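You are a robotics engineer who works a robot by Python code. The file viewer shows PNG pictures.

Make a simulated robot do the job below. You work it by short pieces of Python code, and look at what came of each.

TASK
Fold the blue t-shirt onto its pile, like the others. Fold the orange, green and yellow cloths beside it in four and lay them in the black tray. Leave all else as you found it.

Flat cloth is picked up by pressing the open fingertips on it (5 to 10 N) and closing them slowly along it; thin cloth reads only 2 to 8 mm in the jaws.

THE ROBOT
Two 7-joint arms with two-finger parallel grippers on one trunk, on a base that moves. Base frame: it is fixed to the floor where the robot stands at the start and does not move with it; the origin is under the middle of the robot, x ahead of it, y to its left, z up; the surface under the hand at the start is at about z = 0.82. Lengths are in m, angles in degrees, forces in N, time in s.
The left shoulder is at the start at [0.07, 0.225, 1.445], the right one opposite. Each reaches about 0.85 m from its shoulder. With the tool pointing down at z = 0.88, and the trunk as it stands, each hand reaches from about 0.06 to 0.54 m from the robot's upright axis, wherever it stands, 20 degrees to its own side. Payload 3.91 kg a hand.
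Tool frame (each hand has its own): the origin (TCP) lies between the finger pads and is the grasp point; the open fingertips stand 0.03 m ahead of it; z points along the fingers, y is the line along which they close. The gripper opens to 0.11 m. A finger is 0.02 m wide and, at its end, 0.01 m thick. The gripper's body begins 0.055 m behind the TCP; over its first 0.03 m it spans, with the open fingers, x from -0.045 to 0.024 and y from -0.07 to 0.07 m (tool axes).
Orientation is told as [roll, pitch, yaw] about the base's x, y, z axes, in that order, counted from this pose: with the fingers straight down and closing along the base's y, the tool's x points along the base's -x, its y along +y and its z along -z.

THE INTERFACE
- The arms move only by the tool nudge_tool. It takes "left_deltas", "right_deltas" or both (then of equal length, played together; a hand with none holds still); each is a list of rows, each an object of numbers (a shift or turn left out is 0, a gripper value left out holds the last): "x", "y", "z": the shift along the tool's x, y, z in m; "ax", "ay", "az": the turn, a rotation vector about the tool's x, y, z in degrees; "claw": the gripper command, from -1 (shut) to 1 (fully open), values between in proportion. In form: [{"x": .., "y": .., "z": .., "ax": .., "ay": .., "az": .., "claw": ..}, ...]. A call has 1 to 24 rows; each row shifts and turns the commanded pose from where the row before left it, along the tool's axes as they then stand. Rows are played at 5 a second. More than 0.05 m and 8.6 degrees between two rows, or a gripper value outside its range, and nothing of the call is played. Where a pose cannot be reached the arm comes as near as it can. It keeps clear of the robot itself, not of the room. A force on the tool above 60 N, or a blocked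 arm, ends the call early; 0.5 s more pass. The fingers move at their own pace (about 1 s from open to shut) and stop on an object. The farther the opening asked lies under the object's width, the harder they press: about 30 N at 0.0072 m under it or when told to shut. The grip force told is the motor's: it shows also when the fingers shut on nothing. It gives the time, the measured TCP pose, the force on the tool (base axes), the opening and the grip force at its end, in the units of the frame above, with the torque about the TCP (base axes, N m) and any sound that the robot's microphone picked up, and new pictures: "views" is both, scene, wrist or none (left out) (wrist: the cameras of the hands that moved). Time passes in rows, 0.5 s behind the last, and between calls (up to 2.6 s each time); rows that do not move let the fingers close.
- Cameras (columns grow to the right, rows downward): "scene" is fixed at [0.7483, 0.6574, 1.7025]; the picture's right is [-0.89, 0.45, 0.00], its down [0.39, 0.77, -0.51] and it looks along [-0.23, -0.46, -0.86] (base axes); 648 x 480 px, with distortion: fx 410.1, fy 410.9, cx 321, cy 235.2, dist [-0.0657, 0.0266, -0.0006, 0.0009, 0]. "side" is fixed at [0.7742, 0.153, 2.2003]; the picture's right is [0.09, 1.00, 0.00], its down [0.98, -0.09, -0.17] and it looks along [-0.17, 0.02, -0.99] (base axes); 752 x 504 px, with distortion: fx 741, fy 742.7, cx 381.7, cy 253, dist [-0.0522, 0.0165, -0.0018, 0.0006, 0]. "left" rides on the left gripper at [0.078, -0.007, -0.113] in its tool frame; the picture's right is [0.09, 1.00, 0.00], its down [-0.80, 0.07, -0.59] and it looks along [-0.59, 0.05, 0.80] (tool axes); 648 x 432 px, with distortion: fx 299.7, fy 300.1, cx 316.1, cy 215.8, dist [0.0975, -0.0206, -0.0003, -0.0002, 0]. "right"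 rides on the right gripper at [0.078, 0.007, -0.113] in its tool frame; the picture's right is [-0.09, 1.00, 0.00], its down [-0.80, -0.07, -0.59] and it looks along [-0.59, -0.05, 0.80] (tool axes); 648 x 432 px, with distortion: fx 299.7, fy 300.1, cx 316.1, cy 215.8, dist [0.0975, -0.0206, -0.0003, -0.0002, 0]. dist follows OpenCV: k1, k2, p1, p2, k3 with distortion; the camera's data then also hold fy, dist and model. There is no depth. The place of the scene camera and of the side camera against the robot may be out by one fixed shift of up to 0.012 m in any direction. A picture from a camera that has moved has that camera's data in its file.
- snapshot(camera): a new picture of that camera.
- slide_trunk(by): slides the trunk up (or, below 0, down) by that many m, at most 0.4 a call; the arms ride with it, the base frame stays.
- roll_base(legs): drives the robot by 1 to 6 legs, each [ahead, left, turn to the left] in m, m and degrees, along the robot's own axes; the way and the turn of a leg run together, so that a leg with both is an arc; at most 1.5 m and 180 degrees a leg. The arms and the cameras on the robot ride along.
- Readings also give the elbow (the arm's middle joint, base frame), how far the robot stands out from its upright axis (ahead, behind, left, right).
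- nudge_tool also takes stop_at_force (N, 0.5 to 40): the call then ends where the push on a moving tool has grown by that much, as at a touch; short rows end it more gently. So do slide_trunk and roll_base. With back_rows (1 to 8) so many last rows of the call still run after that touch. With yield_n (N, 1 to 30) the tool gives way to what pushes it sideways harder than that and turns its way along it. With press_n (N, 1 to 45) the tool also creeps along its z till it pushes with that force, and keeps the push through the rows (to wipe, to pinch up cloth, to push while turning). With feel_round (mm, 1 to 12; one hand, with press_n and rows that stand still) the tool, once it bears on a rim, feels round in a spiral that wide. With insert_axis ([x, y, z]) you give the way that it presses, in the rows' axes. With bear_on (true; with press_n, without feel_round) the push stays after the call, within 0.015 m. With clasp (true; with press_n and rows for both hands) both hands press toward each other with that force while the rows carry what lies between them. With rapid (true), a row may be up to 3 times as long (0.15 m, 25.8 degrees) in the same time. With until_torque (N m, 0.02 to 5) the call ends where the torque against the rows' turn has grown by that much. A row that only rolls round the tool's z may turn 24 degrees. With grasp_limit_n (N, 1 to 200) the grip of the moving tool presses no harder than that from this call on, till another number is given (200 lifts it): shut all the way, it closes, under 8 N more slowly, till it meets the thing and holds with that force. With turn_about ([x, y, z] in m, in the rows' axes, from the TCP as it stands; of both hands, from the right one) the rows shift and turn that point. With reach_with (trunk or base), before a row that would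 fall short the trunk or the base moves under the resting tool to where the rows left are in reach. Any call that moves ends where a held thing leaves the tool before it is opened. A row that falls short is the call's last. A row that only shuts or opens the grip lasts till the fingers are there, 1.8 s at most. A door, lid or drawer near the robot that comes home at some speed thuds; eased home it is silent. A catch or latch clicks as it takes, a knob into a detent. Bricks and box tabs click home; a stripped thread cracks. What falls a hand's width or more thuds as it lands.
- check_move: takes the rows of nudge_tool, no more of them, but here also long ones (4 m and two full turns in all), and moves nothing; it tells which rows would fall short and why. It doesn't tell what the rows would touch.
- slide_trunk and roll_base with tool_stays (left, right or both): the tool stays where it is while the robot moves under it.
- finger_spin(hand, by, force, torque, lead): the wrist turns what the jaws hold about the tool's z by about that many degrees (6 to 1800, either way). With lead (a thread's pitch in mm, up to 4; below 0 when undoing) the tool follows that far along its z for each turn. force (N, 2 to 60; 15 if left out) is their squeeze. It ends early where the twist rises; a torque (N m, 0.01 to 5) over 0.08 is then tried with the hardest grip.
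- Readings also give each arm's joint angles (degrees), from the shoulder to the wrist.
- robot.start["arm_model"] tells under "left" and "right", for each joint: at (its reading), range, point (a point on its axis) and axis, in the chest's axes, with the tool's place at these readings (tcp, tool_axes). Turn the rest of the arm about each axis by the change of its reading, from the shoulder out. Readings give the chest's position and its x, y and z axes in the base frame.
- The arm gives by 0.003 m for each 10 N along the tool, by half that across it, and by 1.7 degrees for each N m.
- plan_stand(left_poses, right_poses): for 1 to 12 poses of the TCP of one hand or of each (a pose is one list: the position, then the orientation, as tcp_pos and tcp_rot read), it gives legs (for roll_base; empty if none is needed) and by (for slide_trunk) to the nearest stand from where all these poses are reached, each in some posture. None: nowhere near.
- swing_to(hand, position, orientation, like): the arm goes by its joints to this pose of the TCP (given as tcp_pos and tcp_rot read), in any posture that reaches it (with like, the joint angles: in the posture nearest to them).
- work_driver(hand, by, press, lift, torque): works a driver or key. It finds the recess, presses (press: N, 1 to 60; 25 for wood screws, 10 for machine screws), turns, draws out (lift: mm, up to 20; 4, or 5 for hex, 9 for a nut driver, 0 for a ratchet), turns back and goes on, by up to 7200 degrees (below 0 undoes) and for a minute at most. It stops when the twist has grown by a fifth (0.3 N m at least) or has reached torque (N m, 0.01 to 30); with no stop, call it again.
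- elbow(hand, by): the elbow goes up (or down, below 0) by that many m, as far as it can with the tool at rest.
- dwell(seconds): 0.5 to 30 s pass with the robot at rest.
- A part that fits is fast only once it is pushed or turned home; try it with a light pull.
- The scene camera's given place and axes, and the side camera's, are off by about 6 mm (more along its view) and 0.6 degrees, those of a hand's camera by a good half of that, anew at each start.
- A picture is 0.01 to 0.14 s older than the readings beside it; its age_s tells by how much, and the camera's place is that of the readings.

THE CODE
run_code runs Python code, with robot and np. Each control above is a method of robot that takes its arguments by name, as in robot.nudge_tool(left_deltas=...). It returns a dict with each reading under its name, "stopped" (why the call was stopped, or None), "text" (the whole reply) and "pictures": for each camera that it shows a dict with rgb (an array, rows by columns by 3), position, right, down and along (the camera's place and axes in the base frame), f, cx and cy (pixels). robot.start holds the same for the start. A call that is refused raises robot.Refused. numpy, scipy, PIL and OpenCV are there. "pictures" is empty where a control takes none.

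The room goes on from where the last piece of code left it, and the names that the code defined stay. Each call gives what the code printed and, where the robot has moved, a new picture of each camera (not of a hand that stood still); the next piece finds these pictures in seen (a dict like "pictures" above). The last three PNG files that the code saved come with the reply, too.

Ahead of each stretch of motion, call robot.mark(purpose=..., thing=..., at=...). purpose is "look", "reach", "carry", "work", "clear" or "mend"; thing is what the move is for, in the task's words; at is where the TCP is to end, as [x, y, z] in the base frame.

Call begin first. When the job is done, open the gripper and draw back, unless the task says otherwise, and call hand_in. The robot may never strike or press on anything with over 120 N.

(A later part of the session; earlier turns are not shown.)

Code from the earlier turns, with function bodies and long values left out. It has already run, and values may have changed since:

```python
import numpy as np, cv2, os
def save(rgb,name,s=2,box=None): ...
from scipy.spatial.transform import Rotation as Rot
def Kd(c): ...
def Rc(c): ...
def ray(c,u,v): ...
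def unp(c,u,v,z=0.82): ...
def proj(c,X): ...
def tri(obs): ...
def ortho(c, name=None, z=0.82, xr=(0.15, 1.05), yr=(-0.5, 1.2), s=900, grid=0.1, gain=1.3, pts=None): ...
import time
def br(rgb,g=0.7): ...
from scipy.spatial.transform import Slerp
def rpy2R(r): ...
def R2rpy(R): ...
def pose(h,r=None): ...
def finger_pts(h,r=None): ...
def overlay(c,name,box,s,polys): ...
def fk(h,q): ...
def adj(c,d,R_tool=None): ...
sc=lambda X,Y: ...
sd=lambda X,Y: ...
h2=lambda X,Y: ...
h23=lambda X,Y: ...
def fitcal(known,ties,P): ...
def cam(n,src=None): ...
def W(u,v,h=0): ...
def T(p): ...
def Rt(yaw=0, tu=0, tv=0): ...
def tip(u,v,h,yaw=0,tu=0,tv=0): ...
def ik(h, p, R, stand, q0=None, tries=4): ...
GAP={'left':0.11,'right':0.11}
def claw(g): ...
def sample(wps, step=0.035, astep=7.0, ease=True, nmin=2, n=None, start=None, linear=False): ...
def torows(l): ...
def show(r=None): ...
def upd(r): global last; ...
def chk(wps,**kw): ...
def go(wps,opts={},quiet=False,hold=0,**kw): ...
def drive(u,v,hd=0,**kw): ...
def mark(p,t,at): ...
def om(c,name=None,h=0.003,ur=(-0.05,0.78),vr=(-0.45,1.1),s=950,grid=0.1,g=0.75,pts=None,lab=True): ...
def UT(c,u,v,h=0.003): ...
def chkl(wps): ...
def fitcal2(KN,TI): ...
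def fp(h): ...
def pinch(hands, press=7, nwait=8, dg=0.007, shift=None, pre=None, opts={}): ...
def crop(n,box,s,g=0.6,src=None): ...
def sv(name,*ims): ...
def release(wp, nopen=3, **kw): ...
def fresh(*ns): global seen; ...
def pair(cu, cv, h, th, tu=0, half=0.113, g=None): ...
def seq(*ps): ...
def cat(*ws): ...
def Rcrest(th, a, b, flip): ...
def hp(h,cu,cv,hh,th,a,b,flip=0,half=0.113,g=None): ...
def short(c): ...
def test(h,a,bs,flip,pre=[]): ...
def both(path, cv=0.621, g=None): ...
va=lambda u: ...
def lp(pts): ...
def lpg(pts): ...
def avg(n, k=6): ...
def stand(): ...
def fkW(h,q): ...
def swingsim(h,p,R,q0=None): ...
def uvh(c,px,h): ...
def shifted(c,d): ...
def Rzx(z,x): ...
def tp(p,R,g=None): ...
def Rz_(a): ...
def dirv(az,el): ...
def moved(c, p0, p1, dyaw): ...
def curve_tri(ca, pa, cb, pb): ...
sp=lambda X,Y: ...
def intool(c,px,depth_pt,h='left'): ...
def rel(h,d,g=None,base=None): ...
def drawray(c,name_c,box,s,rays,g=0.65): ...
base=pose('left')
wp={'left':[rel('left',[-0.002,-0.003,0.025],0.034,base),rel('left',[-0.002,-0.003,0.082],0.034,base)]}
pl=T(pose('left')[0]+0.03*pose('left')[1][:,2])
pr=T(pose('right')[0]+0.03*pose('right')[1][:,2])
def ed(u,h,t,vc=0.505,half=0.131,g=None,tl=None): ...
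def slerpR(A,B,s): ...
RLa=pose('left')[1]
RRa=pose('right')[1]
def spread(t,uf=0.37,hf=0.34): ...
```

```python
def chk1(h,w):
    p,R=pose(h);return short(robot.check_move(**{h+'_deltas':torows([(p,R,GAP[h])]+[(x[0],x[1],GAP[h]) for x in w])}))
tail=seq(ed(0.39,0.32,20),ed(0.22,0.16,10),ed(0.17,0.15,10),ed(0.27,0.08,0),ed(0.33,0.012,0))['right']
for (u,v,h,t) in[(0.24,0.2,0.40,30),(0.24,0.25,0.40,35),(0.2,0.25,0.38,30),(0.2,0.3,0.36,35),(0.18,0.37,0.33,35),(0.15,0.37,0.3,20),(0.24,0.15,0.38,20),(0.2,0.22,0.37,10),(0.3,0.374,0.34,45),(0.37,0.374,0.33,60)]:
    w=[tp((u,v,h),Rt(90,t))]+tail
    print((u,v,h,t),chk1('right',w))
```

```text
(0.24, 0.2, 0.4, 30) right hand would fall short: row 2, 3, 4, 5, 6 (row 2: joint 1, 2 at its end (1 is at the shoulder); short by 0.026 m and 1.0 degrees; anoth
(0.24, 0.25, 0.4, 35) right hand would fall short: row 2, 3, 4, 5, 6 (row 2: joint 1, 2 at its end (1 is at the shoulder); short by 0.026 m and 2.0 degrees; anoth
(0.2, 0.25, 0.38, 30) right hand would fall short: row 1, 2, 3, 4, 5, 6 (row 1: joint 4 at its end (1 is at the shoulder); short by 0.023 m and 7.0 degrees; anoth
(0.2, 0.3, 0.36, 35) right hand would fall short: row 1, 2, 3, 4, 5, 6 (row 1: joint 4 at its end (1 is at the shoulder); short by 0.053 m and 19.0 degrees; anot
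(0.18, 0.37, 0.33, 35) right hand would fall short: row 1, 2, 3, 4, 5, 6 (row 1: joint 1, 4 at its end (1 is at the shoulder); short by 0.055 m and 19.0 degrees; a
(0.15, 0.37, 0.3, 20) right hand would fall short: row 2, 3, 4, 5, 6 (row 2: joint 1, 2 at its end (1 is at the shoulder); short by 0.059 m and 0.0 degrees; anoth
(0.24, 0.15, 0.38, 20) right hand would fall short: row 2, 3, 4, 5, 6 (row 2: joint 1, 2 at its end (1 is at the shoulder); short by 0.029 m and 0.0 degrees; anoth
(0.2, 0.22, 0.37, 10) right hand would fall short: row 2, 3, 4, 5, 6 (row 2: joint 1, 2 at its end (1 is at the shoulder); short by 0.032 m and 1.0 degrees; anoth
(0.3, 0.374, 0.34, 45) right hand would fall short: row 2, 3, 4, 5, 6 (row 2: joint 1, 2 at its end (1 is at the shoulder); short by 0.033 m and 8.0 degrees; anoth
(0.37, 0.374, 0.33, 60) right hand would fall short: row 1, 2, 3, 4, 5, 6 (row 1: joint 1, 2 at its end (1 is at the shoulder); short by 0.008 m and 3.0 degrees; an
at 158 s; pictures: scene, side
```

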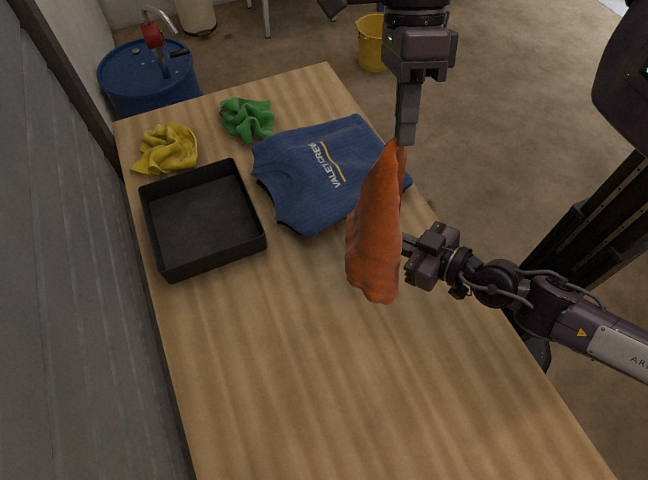

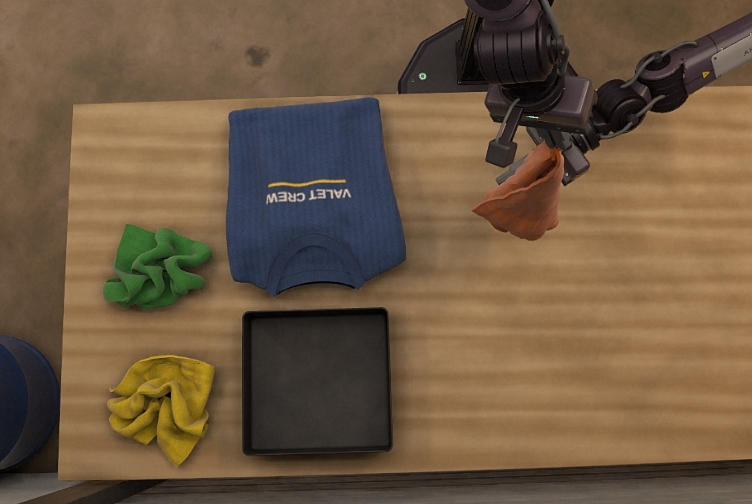

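```python
for vc in(0.30,0.35):
  for prof in([(0.30,0.36,25),(0.32,0.30,20),(0.22,0.22,10),(0.15,0.16,0),(0.24,0.09,0),(0.31,0.012,0)],
              [(0.22,0.42,15),(0.17,0.34,8),(0.30,0.30,15),(0.22,0.22,10),(0.15,0.16,0),(0.24,0.09,0),(0.31,0.012,0)],
              [(0.24,0.42,25),(0.22,0.34,25),(0.30,0.30,25),(0.22,0.22,20),(0.15,0.16,10),(0.24,0.09,0),(0.31,0.012,0)]):
    w=seq(*[ed(u,h,t,vc) for u,h,t in prof])
    print(vc,prof[:2],'| R',chk1('right',w['right'])[:110],'| L',chk1('left',w['left'])[:110])
```

```text
0.3 [(0.3, 0.36, 25), (0.32, 0.3, 20)] | R right hand would fall short: row 5, 6 (row 5: joint 1, 2 at its end (1 is at the shoulder); short by 0.078 m a | L left hand would fall short: row 1, 2, 3, 4, 5, 6 (row 1: the arm would meet the other arm; short by 0.005 m an
0.3 [(0.22, 0.42, 15), (0.17, 0.34, 8)] | R right hand would fall short: row 6, 7 (row 6: joint 1, 2 at its end (1 is at the shoulder); short by 0.078 m a | L left hand would fall short: row 3, 4, 7 (row 3: the arm would meet the other arm; short by 0.065 m and 3.0 deg
0.3 [(0.24, 0.42, 25), (0.22, 0.34, 25)] | R OK | L left hand would fall short: row 3, 7 (row 3: the arm would meet the other arm; short by 0.018 m and 0.0 degree
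0.35 [(0.3, 0.36, 25), (0.32, 0.3, 20)] | R right hand would fall short: row 5, 6 (row 5: joint 1, 2 at its end (1 is at the shoulder); short by 0.093 m a | L left hand would fall short: row 6 (row 6: the arm would meet the robot's body; short by 0.023 m and 0.0 degree
0.35 [(0.22, 0.42, 15), (0.17, 0.34, 8)] | R right hand would fall short: row 6, 7 (row 6: joint 1, 2 at its end (1 is at the shoulder); short by 0.093 m a | L left hand would fall short: row 7 (row 7: the arm would meet the robot's body; short by 0.023 m and 0.0 degree
0.35 [(0.24, 0.42, 25), (0.22, 0.34, 25)] | R right hand would fall short: row 6, 7 (row 6: joint 1, 2 at its end (1 is at the shoulder); short by 0.09 m an | L left hand would fall short: row 7 (row 7: the arm would meet the robot's body; short by 0.023 m and 0.0 degree
at 158 s; pictures: scene, side
```

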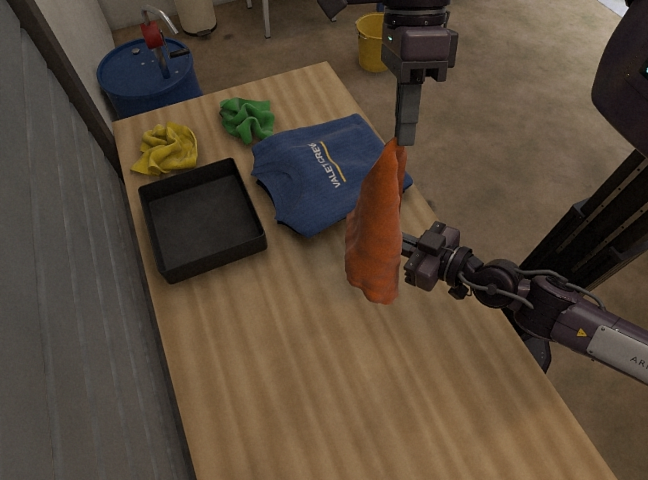

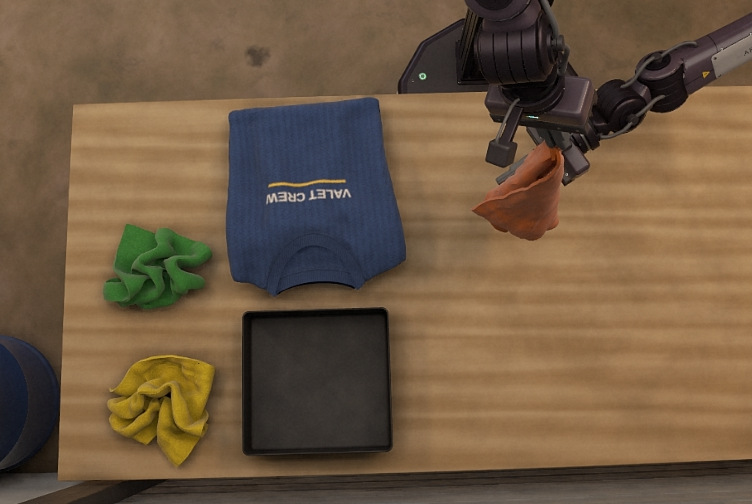

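```python
tail=seq(ed(0.36,0.32,25),ed(0.22,0.18,15),ed(0.17,0.15,10),ed(0.27,0.08,0),ed(0.32,0.012,0))['right']
t0=time.time()
for (u,v,h,t) in[(0.22,0.169,0.34,25),(0.22,0.169,0.385,25),(0.22,0.19,0.385,30),(0.25,0.17,0.385,35),(0.24,0.21,0.385,30),(0.26,0.15,0.385,35),(0.28,0.2,0.385,45),(0.22,0.2,0.34,25),(0.22,0.24,0.32,25),(0.2,0.27,0.3,25),(0.2,0.3,0.28,30),(0.25,0.13,0.385,25),(0.3,0.13,0.385,45)]:
    w=[tp((u+0.02,v,h+0.07),Rt(90,t-5)),tp((u,v,h),Rt(90,t))]+tail
    print((u,v,h,t),chk1('right',w)[:120])
print(time.time()-t0)
```

```text
(0.22, 0.169, 0.34, 25) right hand would fall short: row 6, 7 (row 6: the arm would meet the other arm; short by 0.025 m and 2.0 degrees; anothe
(0.22, 0.169, 0.385, 25) right hand would fall short: row 6, 7 (row 6: the arm would meet the other arm; short by 0.025 m and 2.0 degrees; anothe
(0.22, 0.19, 0.385, 30) right hand would fall short: row 6, 7 (row 6: the arm would meet the other arm; short by 0.025 m and 2.0 degrees; anothe
(0.25, 0.17, 0.385, 35) right hand would fall short: row 6, 7 (row 6: the arm would meet the other arm; short by 0.025 m and 2.0 degrees; anothe
(0.24, 0.21, 0.385, 30) right hand would fall short: row 3, 4, 5, 6, 7 (row 3: joint 1, 2 at its end (1 is at the shoulder); short by 0.006 m an
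(0.26, 0.15, 0.385, 35) right hand would fall short: row 6, 7 (row 6: the arm would meet the other arm; short by 0.025 m and 2.0 degrees; anothe
(0.28, 0.2, 0.385, 45) right hand would fall short: row 6, 7 (row 6: the arm would meet the other arm; short by 0.025 m and 2.0 degrees; anothe
(0.22, 0.2, 0.34, 25) right hand would fall short: row 3, 4, 5, 6, 7 (row 3: joint 1, 2 at its end (1 is at the shoulder); short by 0.006 m an
(0.22, 0.24, 0.32, 25) right hand would fall short: row 3, 4, 5, 6, 7 (row 3: joint 1, 2 at its end (1 is at the shoulder); short by 0.007 m an
(0.2, 0.27, 0.3, 25) right hand would fall short: row 3, 4, 5, 6, 7 (row 3: joint 1, 2 at its end (1 is at the shoulder); short by 0.007 m an
(0.2, 0.3, 0.28, 30) right hand would fall short: row 3, 4, 5, 6, 7 (row 3: joint 1, 2 at its end (1 is at the shoulder); short by 0.008 m an
(0.25, 0.13, 0.385, 25) right hand would fall short: row 6, 7 (row 6: the arm would meet the other arm; short by 0.025 m and 2.0 degrees; anothe
(0.3, 0.13, 0.385, 45) right hand would fall short: row 6, 7 (row 6: the arm would meet the other arm; short by 0.025 m and 2.0 degrees; anothe
2.9921152591705322
at 158 s; pictures: scene, side
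```

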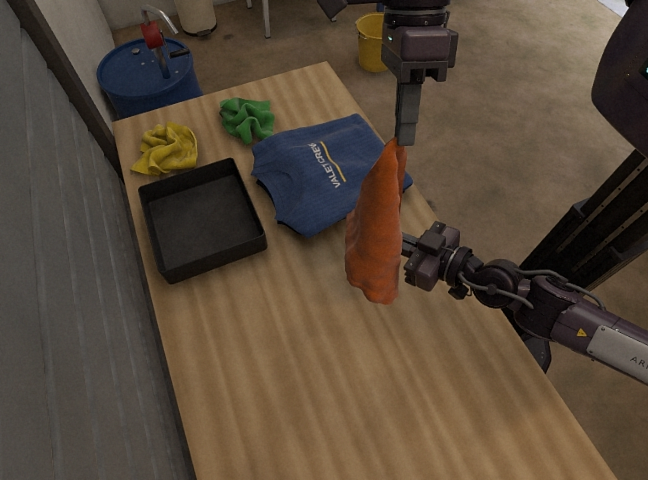

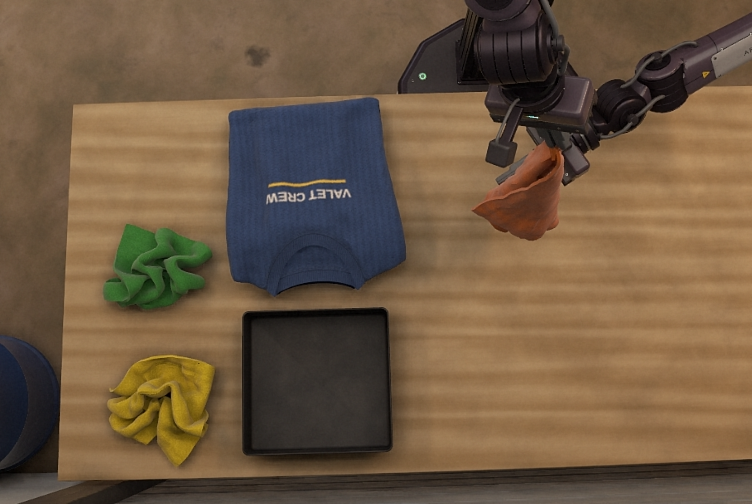

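```python
RLb=Rt(-90,28);RRb=Rt(90,36)
wS={'left':[tp((0.245,0.425,0.285),slerpR(RLa,RLb,0.3)),tp((0.255,0.425,0.35),slerpR(RLa,RLb,0.7)),tp((0.26,0.428,0.39),RLb)],
    'right':[tp((0.27,0.30,0.495),slerpR(RRa,RRb,0.45)),tp((0.27,0.19,0.455),slerpR(RRa,RRb,0.9)),tp((0.26,0.168,0.39),RRb)]}
wT=seq(ed(0.33,0.365,30,0.42,0.13),ed(0.39,0.33,25,0.505,0.13))
o=sample(cat(wS,wT),step=0.028)
print([round(float(np.linalg.norm(a[0]+.03*a[1][:,2]-b[0]-.03*b[1][:,2])),3) for a,b in zip(o['left'],o['right'])])
c=chk(wS,step=0.028);c=chk(cat(wS,wT),step=0.028)
c=chkl(cat(wS,wT,seq(ed(0.22,0.18,15),ed(0.17,0.15,10),ed(0.27,0.08,0),ed(0.32,0.012,0))))
```

```text
[0.27, 0.264, 0.254, 0.248, 0.246, 0.246, 0.247, 0.25, 0.253, 0.257, 0.257, 0.254, 0.256, 0.26, 0.26, 0.26, 0.26, 0.26, 0.26, 0.26, 0.26, 0.26, 0.26, 0.26]
rows 14 every row is in reach
rows 23 every row is in reach
every row is in reach
at 158 s; pictures: scene, side
```

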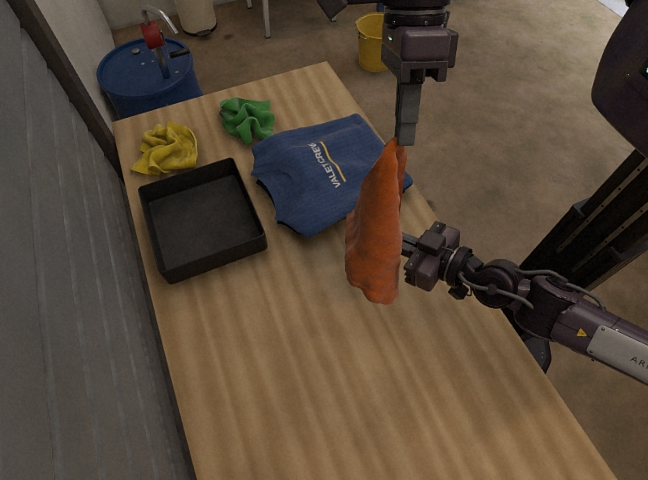

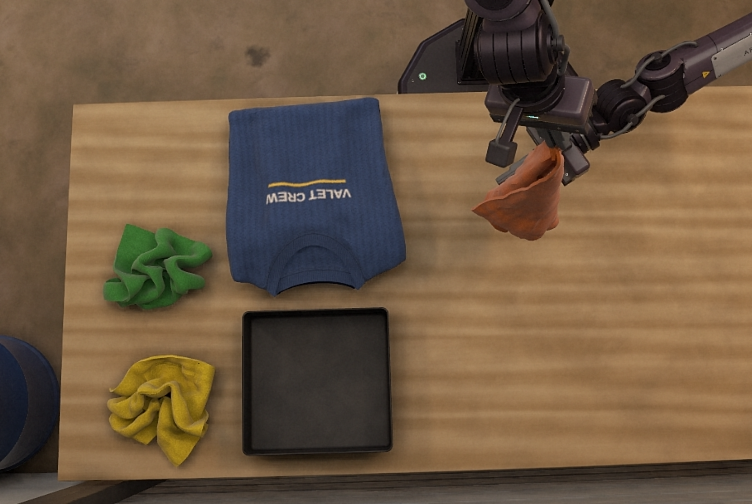

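```python
mark('work','orange cloth',wS['left'][-1][0])
r=go(wS,step=0.028)
```

```text
rows 14
left tip(T) [0.2604 0.4274 0.3895] rot [28.1, -0.2, -93.6] F [-0.3, -3.3, -2.4] gap 0.0031 30.4 q [106, -3, -98, 98, -84, -13, 102] elb h 0.71
right tip(T) [0.2606 0.1683 0.3895] rot [-36.1, -0.1, 86.7] F [0.9, 3.9, -0.3] gap 0.0022 30.1 q [-22, 76, 31, 132, -74, -24, 28] elb h 0.56
t 161.3 stopped None base [0.0341, 0.5297, -3.6] chest z 1.4472
["left joints allow a turn about the tool's z of: [240.0, -70.0]", "right joints allow a turn about the tool's z of: [140.0, -200.0]"]
at 162 s; pictures: scene, right, left, side
```

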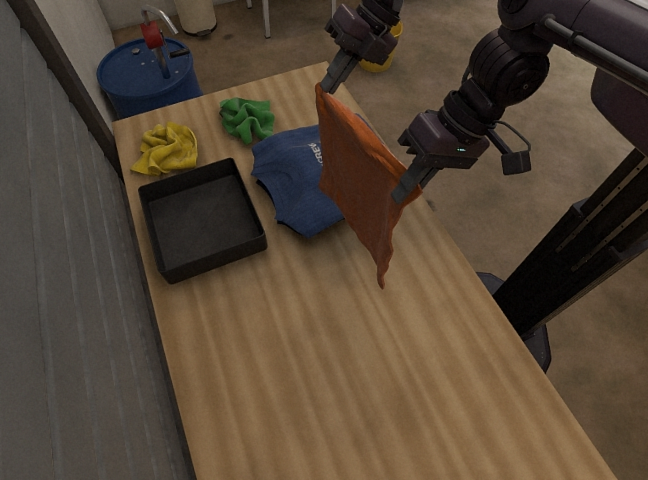

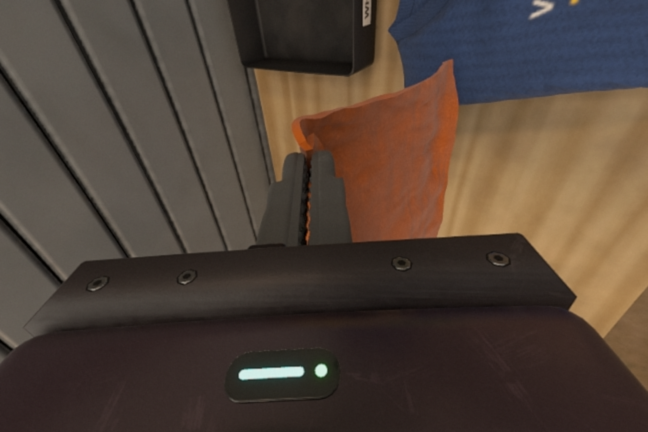

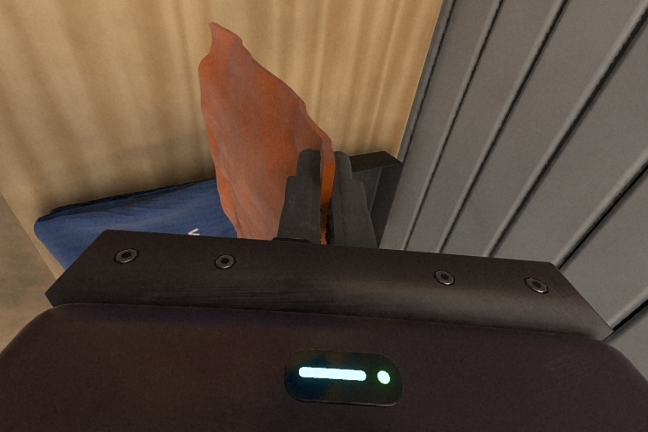

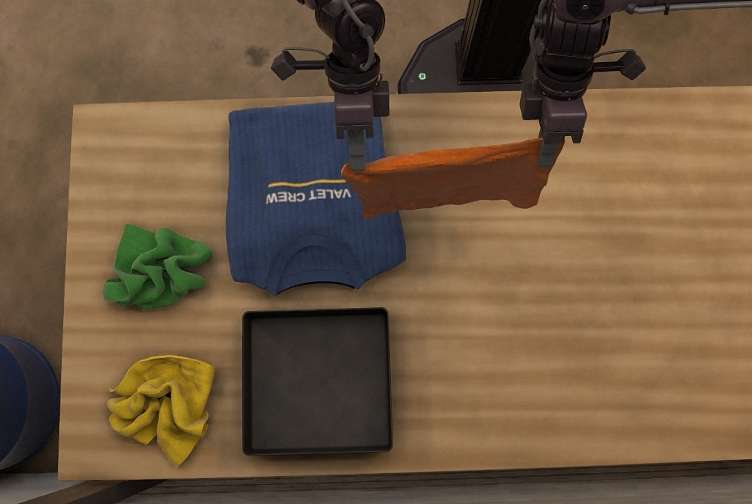

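```python
s1=cam('side');c1_=cam('scene');cl=cam('left');cr=cam('right')
for n,ob in dict(D=[(s1,365,218),(cr,451.5,60),(c1_,320,186)],C=[(s1,532,208),(cl,213,23),(c1_,382,289)],Bc=[(s1,565,139),(c1_,421,188)]).items():
    X,e=tri(ob);print(n,T(X).round(3),np.round(e,4))
sv('a.png',crop('side',(330,120,580,240),4,0.7),crop('scene',(300,70,440,300),3.4,0.6))
sv('b.png',crop('right',(260,40,480,250),3.4,0.7),crop('left',(180,10,400,250),3.4,0.7))
```

```text
D [0.274 0.173 0.123] [0.002  0.0008 0.0015]
C [0.27  0.46  0.143] [0.001  0.0008 0.0015]
Bc [0.244 0.447 0.43 ] [0.0009 0.0009]
at 162 s; pictures: a.png, b.png
```

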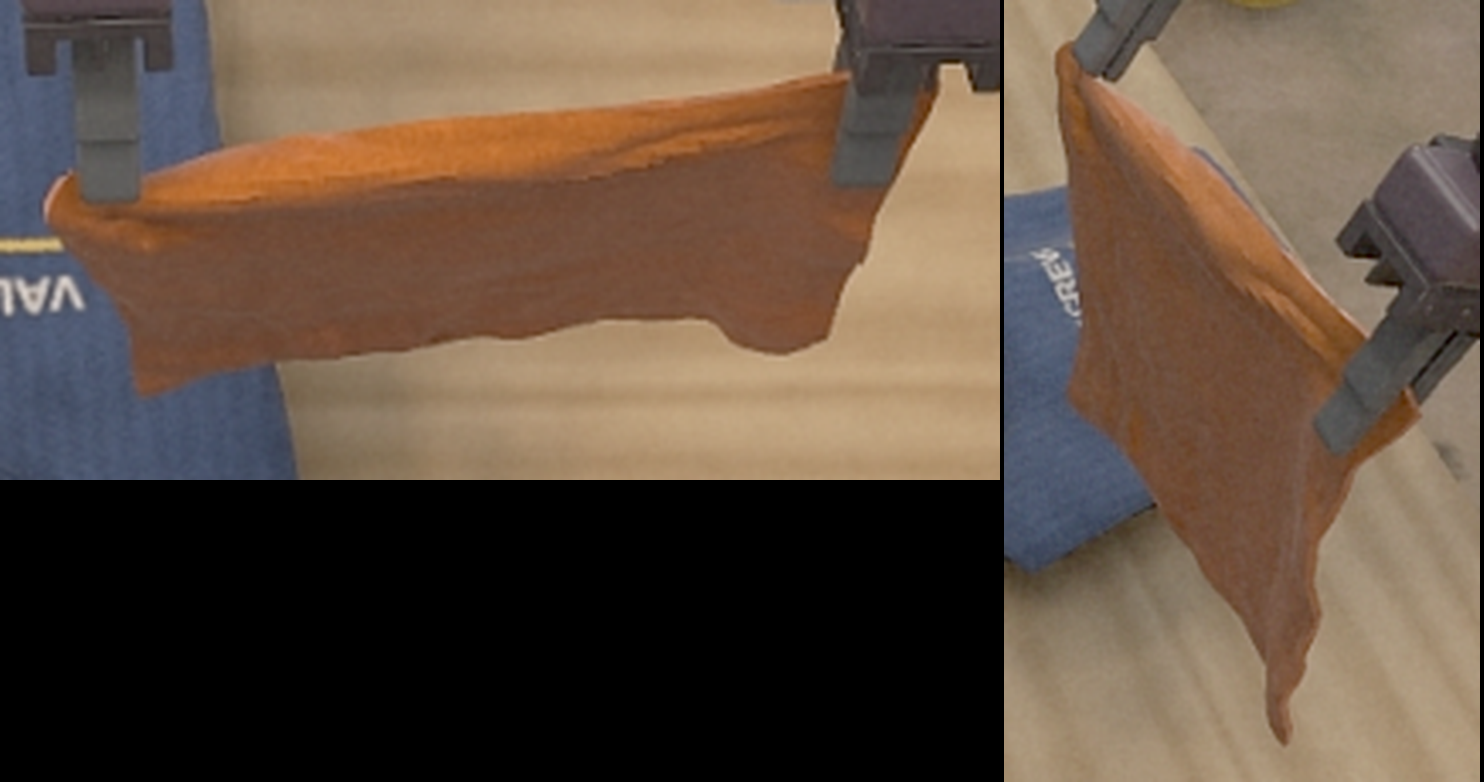

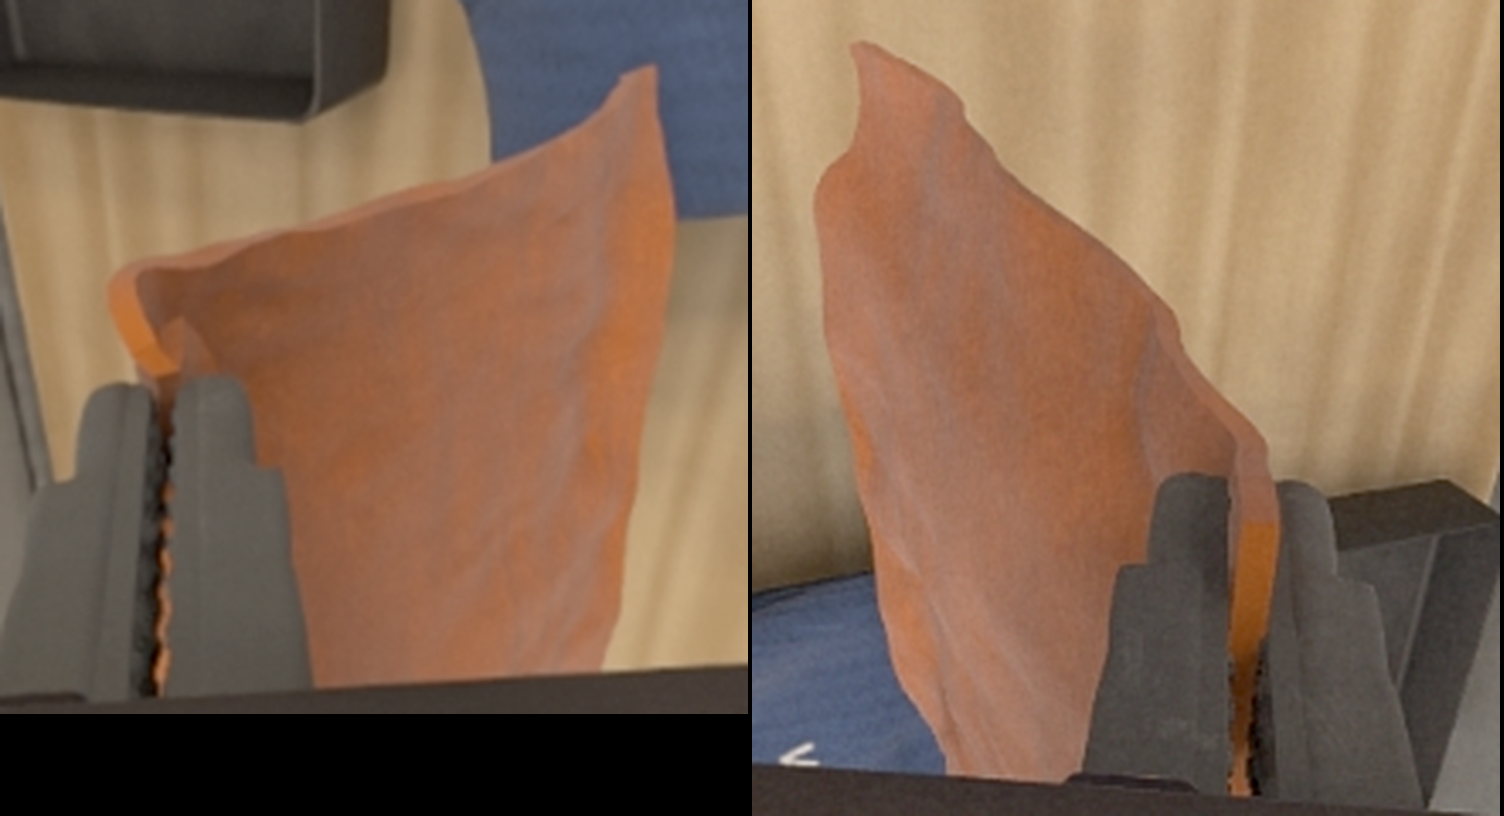

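```python
def ed2(u,h,t,vc=0.505,half=0.1285,off=(0,-0.02),g=None,tl=None):
    return {'left':(*tip(u+off[0],vc+half,h+off[1],-90,t if tl is None else tl),g),'right':(*tip(u,vc-half,h,90,t),g)}
wT=seq(ed2(0.32,0.375,30,0.41,off=(0,-0.012)),ed2(0.385,0.315,24,0.505),ed2(0.368,0.265,22),ed2(0.32,0.228,20,off=(0.003,-0.02)),ed2(0.25,0.172,16,off=(0.005,-0.019)),ed2(0.172,0.128,12,off=(0.007,-0.019)))
wF=seq(ed2(0.24,0.10,0,off=(-0.005,-0.019)),ed2(0.29,0.05,-10,off=(-0.015,-0.01)),ed2(0.32,0.014,-15,off=(-0.02,0)))
c=chk(wT,step=0.028);c2_=chkl(cat(wT,wF))
if 'every row' in c['text'] and 'every row' in c2_['text']:
    mark('work','orange cloth',wT['left'][-1][0])
    r=go(wT,step=0.028)
    fresh('side','left','right')
    om(cam('side'),'a.png',h=0.004,vr=(0.27,0.75),ur=(0.05,0.5),s=2000,grid=0.05)
```

```text
rows 22 every row is in reach
left hand would fall short: row 9 (row 9: joint 3 at its end (1 is at the shoulder); short by 0.005 m and 0.0 degrees; another posture of the arm reaches the last pose; with reach_with the robot looks for a place from which the rows are in reach)
right hand would fall short: row 2, 3, 4, 5, 6, 7, 8, 9 (row 2: joint 1, 2 at its end (1 is at the shoulder); short by 0.022 m and 1.0 degrees; another posture of the arm reaches the last pose; with reach_with the robot looks for a place from which the rows are in reach)
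at 165 s; pictures: scene, side
```

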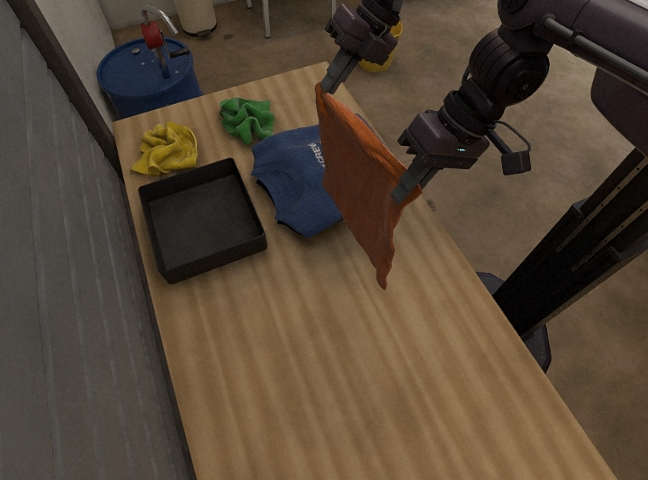

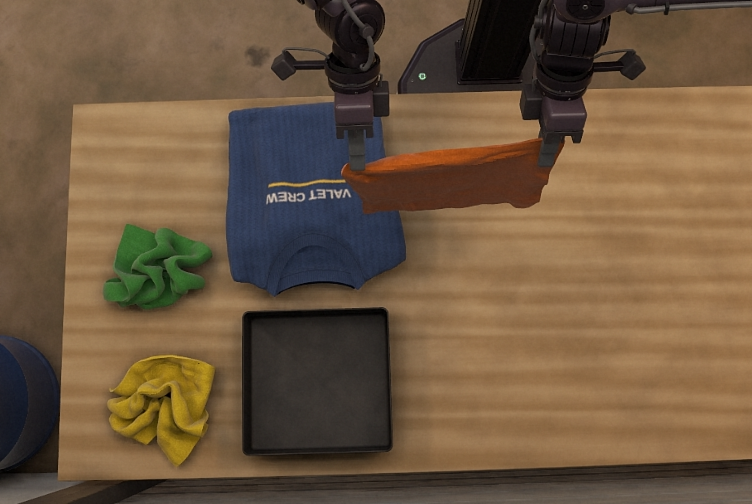

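```python
wF=seq(ed2(0.24,0.10,0,off=(-0.005,-0.019)),ed2(0.29,0.05,-8,off=(-0.015,-0.01)),ed2(0.32,0.014,-10,off=(-0.02,0)))
ok=[]
for t1,t2,h1 in[(45,45,0.365),(50,45,0.365),(55,50,0.365),(42,38,0.36)]:
    wT=seq(ed2(0.32,h1,t1,0.41,off=(0,-0.012),tl=35),ed2(0.385,0.305,t2,0.505,tl=35),ed2(0.368,0.265,t2-8,tl=30),ed2(0.32,0.228,t2-16,off=(0.003,-0.02),tl=25),ed2(0.25,0.172,20,off=(0.005,-0.019)),ed2(0.172,0.128,12,off=(0.007,-0.019)))
    print(t1,t2);c=chk(wT,step=0.028);c2_=chkl(cat(wT,wF))
    if 'every row' in c['text'] and 'every row' in c2_['text']: ok.append(wT)
```

```text
45 45
rows 21 every row is in reach
every row is in reach
50 45
rows 21 every row is in reach
every row is in reach
55 50
rows 21 every row is in reach
every row is in reach
42 38
rows 21 every row is in reach
every row is in reach
at 165 s; pictures: scene, side
```

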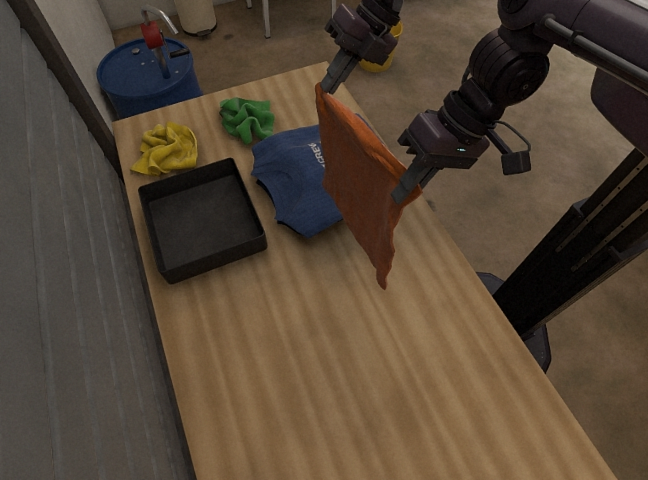

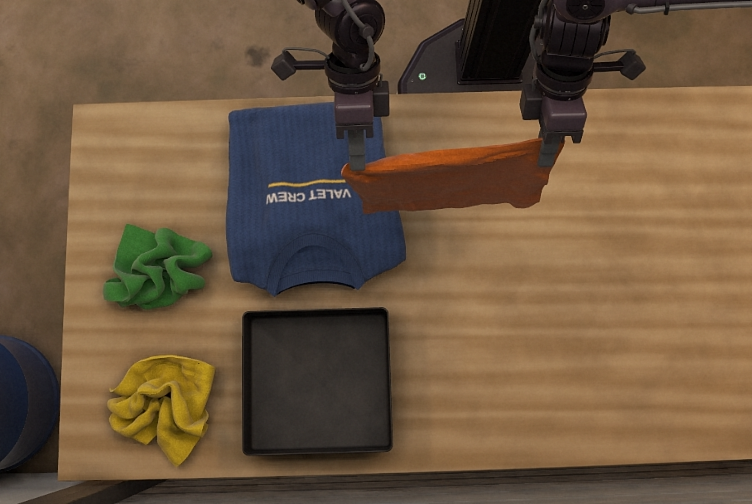

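```python
wT=ok[0]
mark('work','orange cloth',wT['left'][-1][0])
r=go({h:w[:2] for h,w in wT.items()},step=0.025)
if not r['stopped']:
    r=go({h:w[2:] for h,w in wT.items()},step=0.018)
    fresh('side','left','right')
    om(cam('side'),'a.png',h=0.004,vr=(0.27,0.75),ur=(0.05,0.5),s=2000,grid=0.05)
```

```text
rows 12
left tip(T) [0.3847 0.6353 0.2842] rot [34.7, 0.0, -93.6] F [-0.3, -3.0, -1.8] gap 0.0031 29.8 q [100, 30, -119, 102, -52, -30, 67] elb h 0.66
right tip(T) [0.3858 0.3769 0.3051] rot [-45.0, 0.3, 85.9] F [0.5, 2.2, -1.3] gap 0.0022 29.9 q [35, 41, -46, 110, -48, -65, 12] elb h 0.44
t 168.0 stopped None base [0.0341, 0.5297, -3.6] chest z 1.4466
["left joints allow a turn about the tool's z of: [250.0, -300.0]", "right joints allow a turn about the tool's z of: [250.0, -250.0]"]
rows 17
left tip(T) [0.1799 0.6329 0.1089] rot [12.0, -0.1, -93.8] F [0.1, 0.4, -0.6] gap 0.0031 30.1 q [78, 30, -124, 107, -50, -32, 72] elb h 0.56
right tip(T) [0.173  0.3759 0.1281] rot [-12.1, 0.0, 86.7] F [0.9, 1.7, -1.2] gap 0.0022 29.7 q [13, 36, -42, 109, -78, -63, 34] elb h 0.39
t 172.3 stopped None base [0.0341, 0.5297, -3.6] chest z 1.4464
["left joints allow a turn about the tool's z of: [260.0, -300.0]", "right joints allow a turn about the tool's z of: [320.0, -230.0]"]
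at 173 s; pictures: scene, right, left, side, a.png
```

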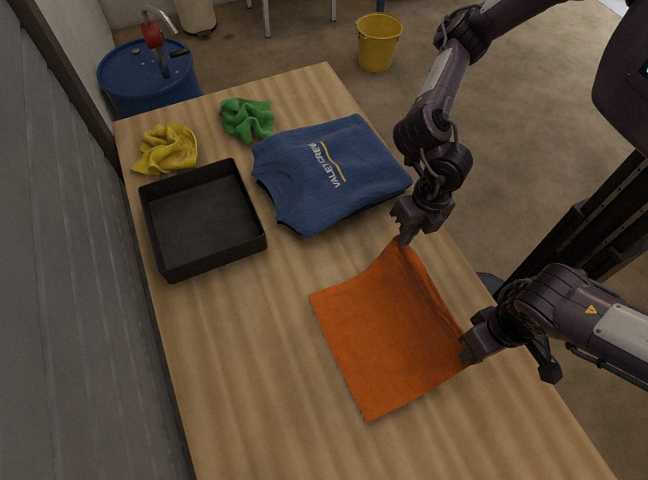

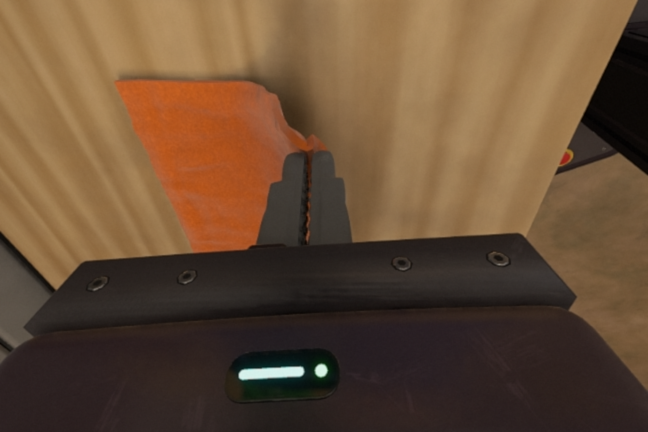

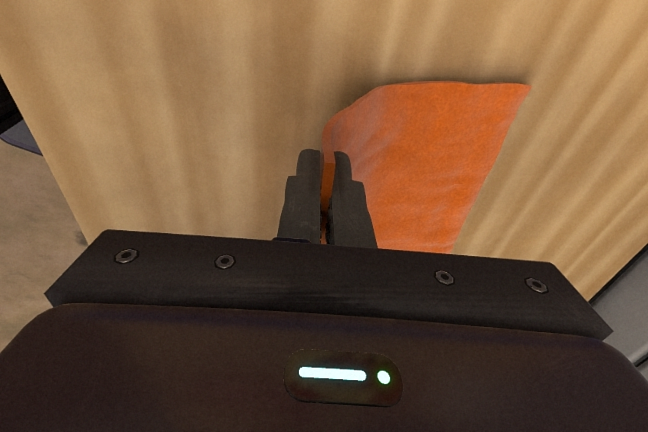

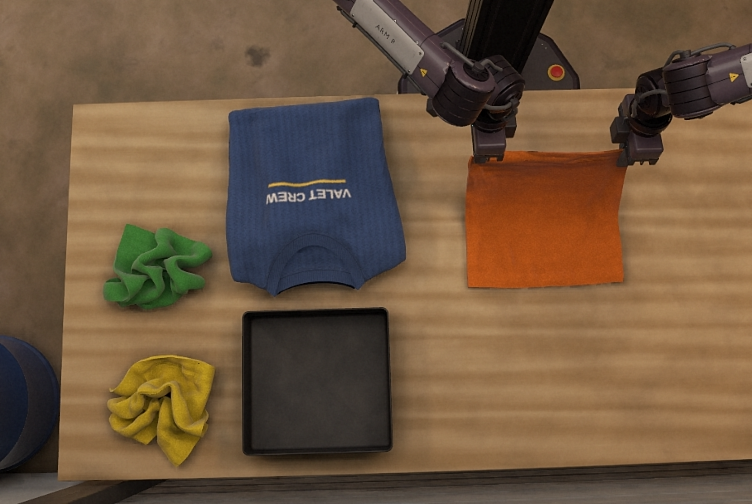

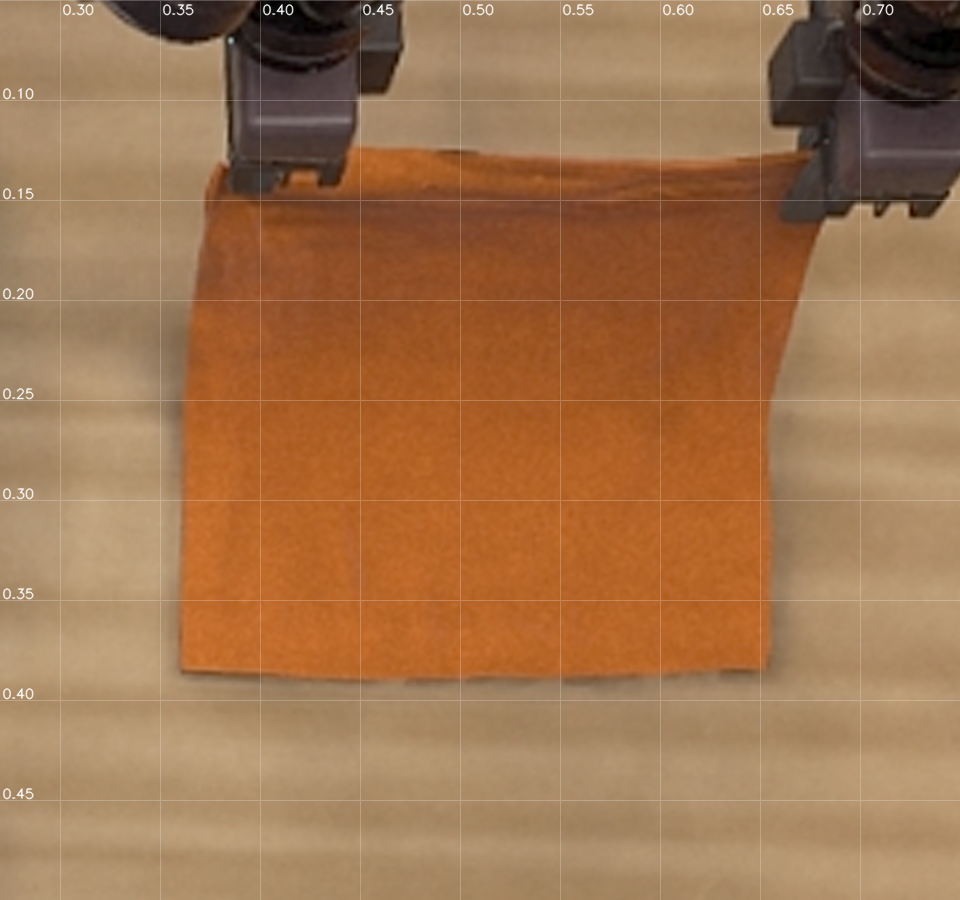

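```python
w=seq(ed2(0.118,0.126,8,off=(0.007,-0.019)))
c=chk(w)
if 'every row' in c['text']:
    r=go(w,step=0.016)
    fresh('side','left','right')
    om(cam('side'),'a.png',h=0.004,vr=(0.27,0.75),ur=(0.0,0.45),s=2000,grid=0.05)
```

```text
rows 3 every row is in reach
rows 5
left tip(T) [0.1247 0.6337 0.107 ] rot [8.2, 0.1, -93.8] F [0.9, 0.3, 0.3] gap 0.0031 30.0 q [76, 30, -125, 112, -52, -34, 76] elb h 0.55
right tip(T) [0.1181 0.3777 0.1253] rot [-8.0, -0.2, 86.3] F [1.5, 1.4, -1.4] gap 0.0022 30.1 q [17, 41, -52, 114, -81, -58, 47] elb h 0.41
t 174.6 stopped None base [0.0341, 0.5297, -3.6] chest z 1.4469
["left joints allow a turn about the tool's z of: [260.0, -110.0]", "right joints allow a turn about the tool's z of: [130.0, -250.0]"]
at 175 s; pictures: scene, right, left, side, a.png
```

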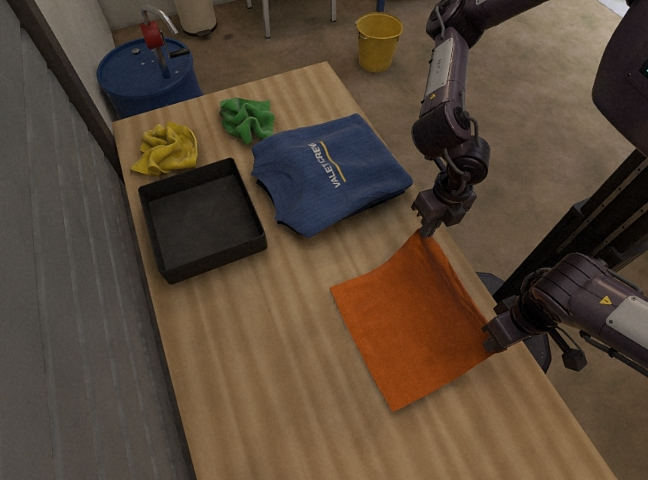

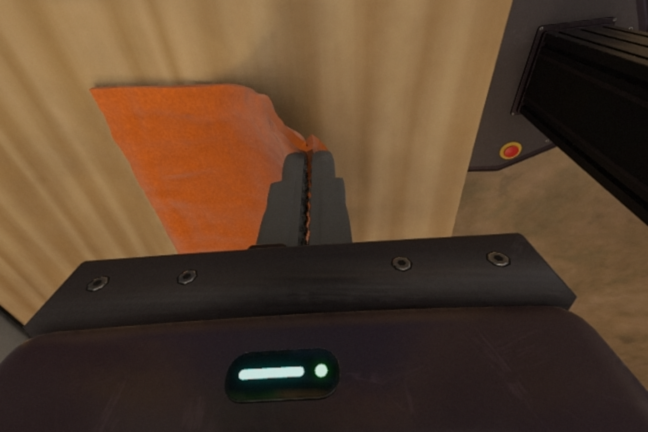

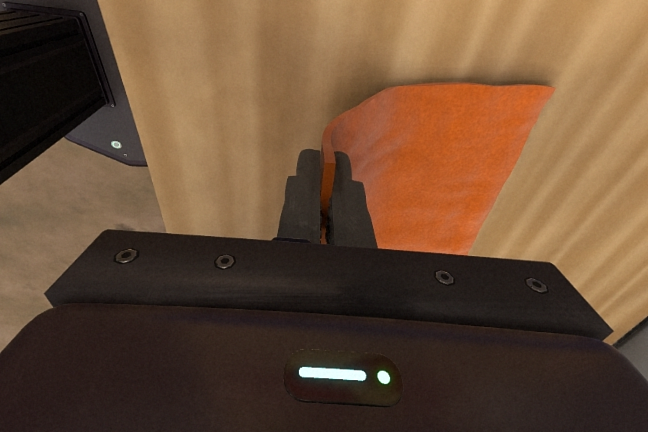

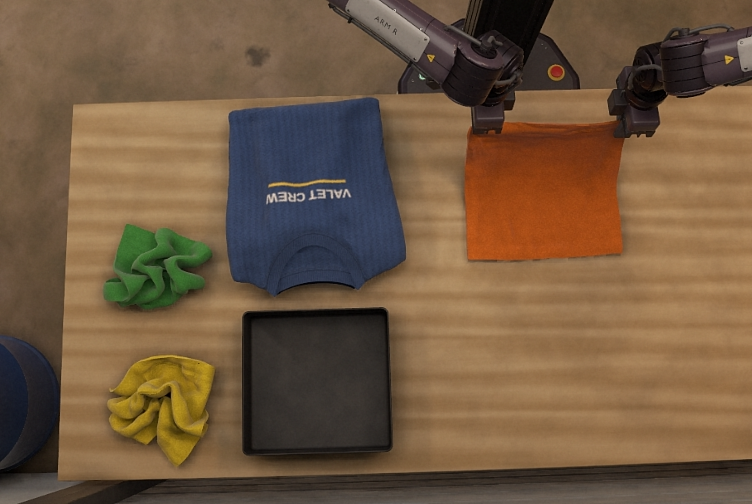

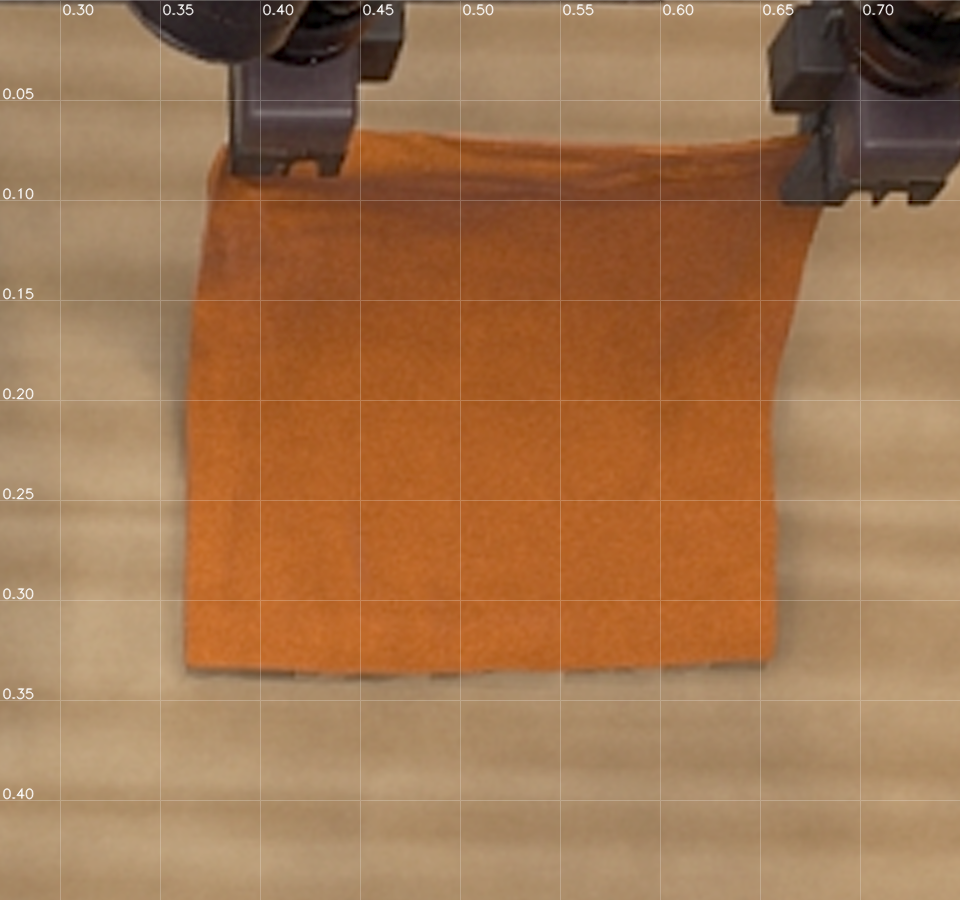

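```python
vc=0.508
wF=seq(ed2(0.155,0.127,4,vc,off=(0.003,-0.02)),ed2(0.195,0.118,0,vc,off=(0,-0.02)),ed2(0.245,0.082,-8,vc,off=(-0.006,-0.018)),ed2(0.283,0.044,-14,vc,off=(-0.014,-0.011)),ed2(0.302,0.016,-18,vc,off=(-0.021,0)))
c=chk(wF,step=0.016)
if 'every row' in c['text']:
    mark('work','orange cloth',wF['left'][-1][0])
    r=go(wF,step=0.016)
    fresh('side','left','right')
    om(cam('side'),'a.png',h=0.008,vr=(0.27,0.75),ur=(0.1,0.45),s=2000,grid=0.05)
    sv('b.png',crop('right',(180,40,480,250),2.5,0.7),crop('left',(160,40,460,250),2.5,0.7))
```

```text
rows 17 every row is in reach
rows 17
left tip(T) [0.282  0.6368 0.015 ] rot [-17.8, 0.1, -93.7] F [0.6, -1.2, 0.1] gap 0.0031 30.2 q [36, -2, -12, 29, -43, -79, -38] elb h 0.4
right tip(T) [0.3031 0.3801 0.0149] rot [18.3, 0.0, 86.3] F [1.0, 2.5, 0.1] gap 0.0022 29.7 q [50, -3, -17, 4, -40, -67, -43] elb h 0.45
t 181.4 stopped None base [0.0341, 0.5297, -3.6] chest z 1.4464
["left joints allow a turn about the tool's z of: [140.0, -150.0]", "right joints allow a turn about the tool's z of: [220.0, -120.0]"]
at 181 s; pictures: scene, right, left, side, a.png, b.png
```

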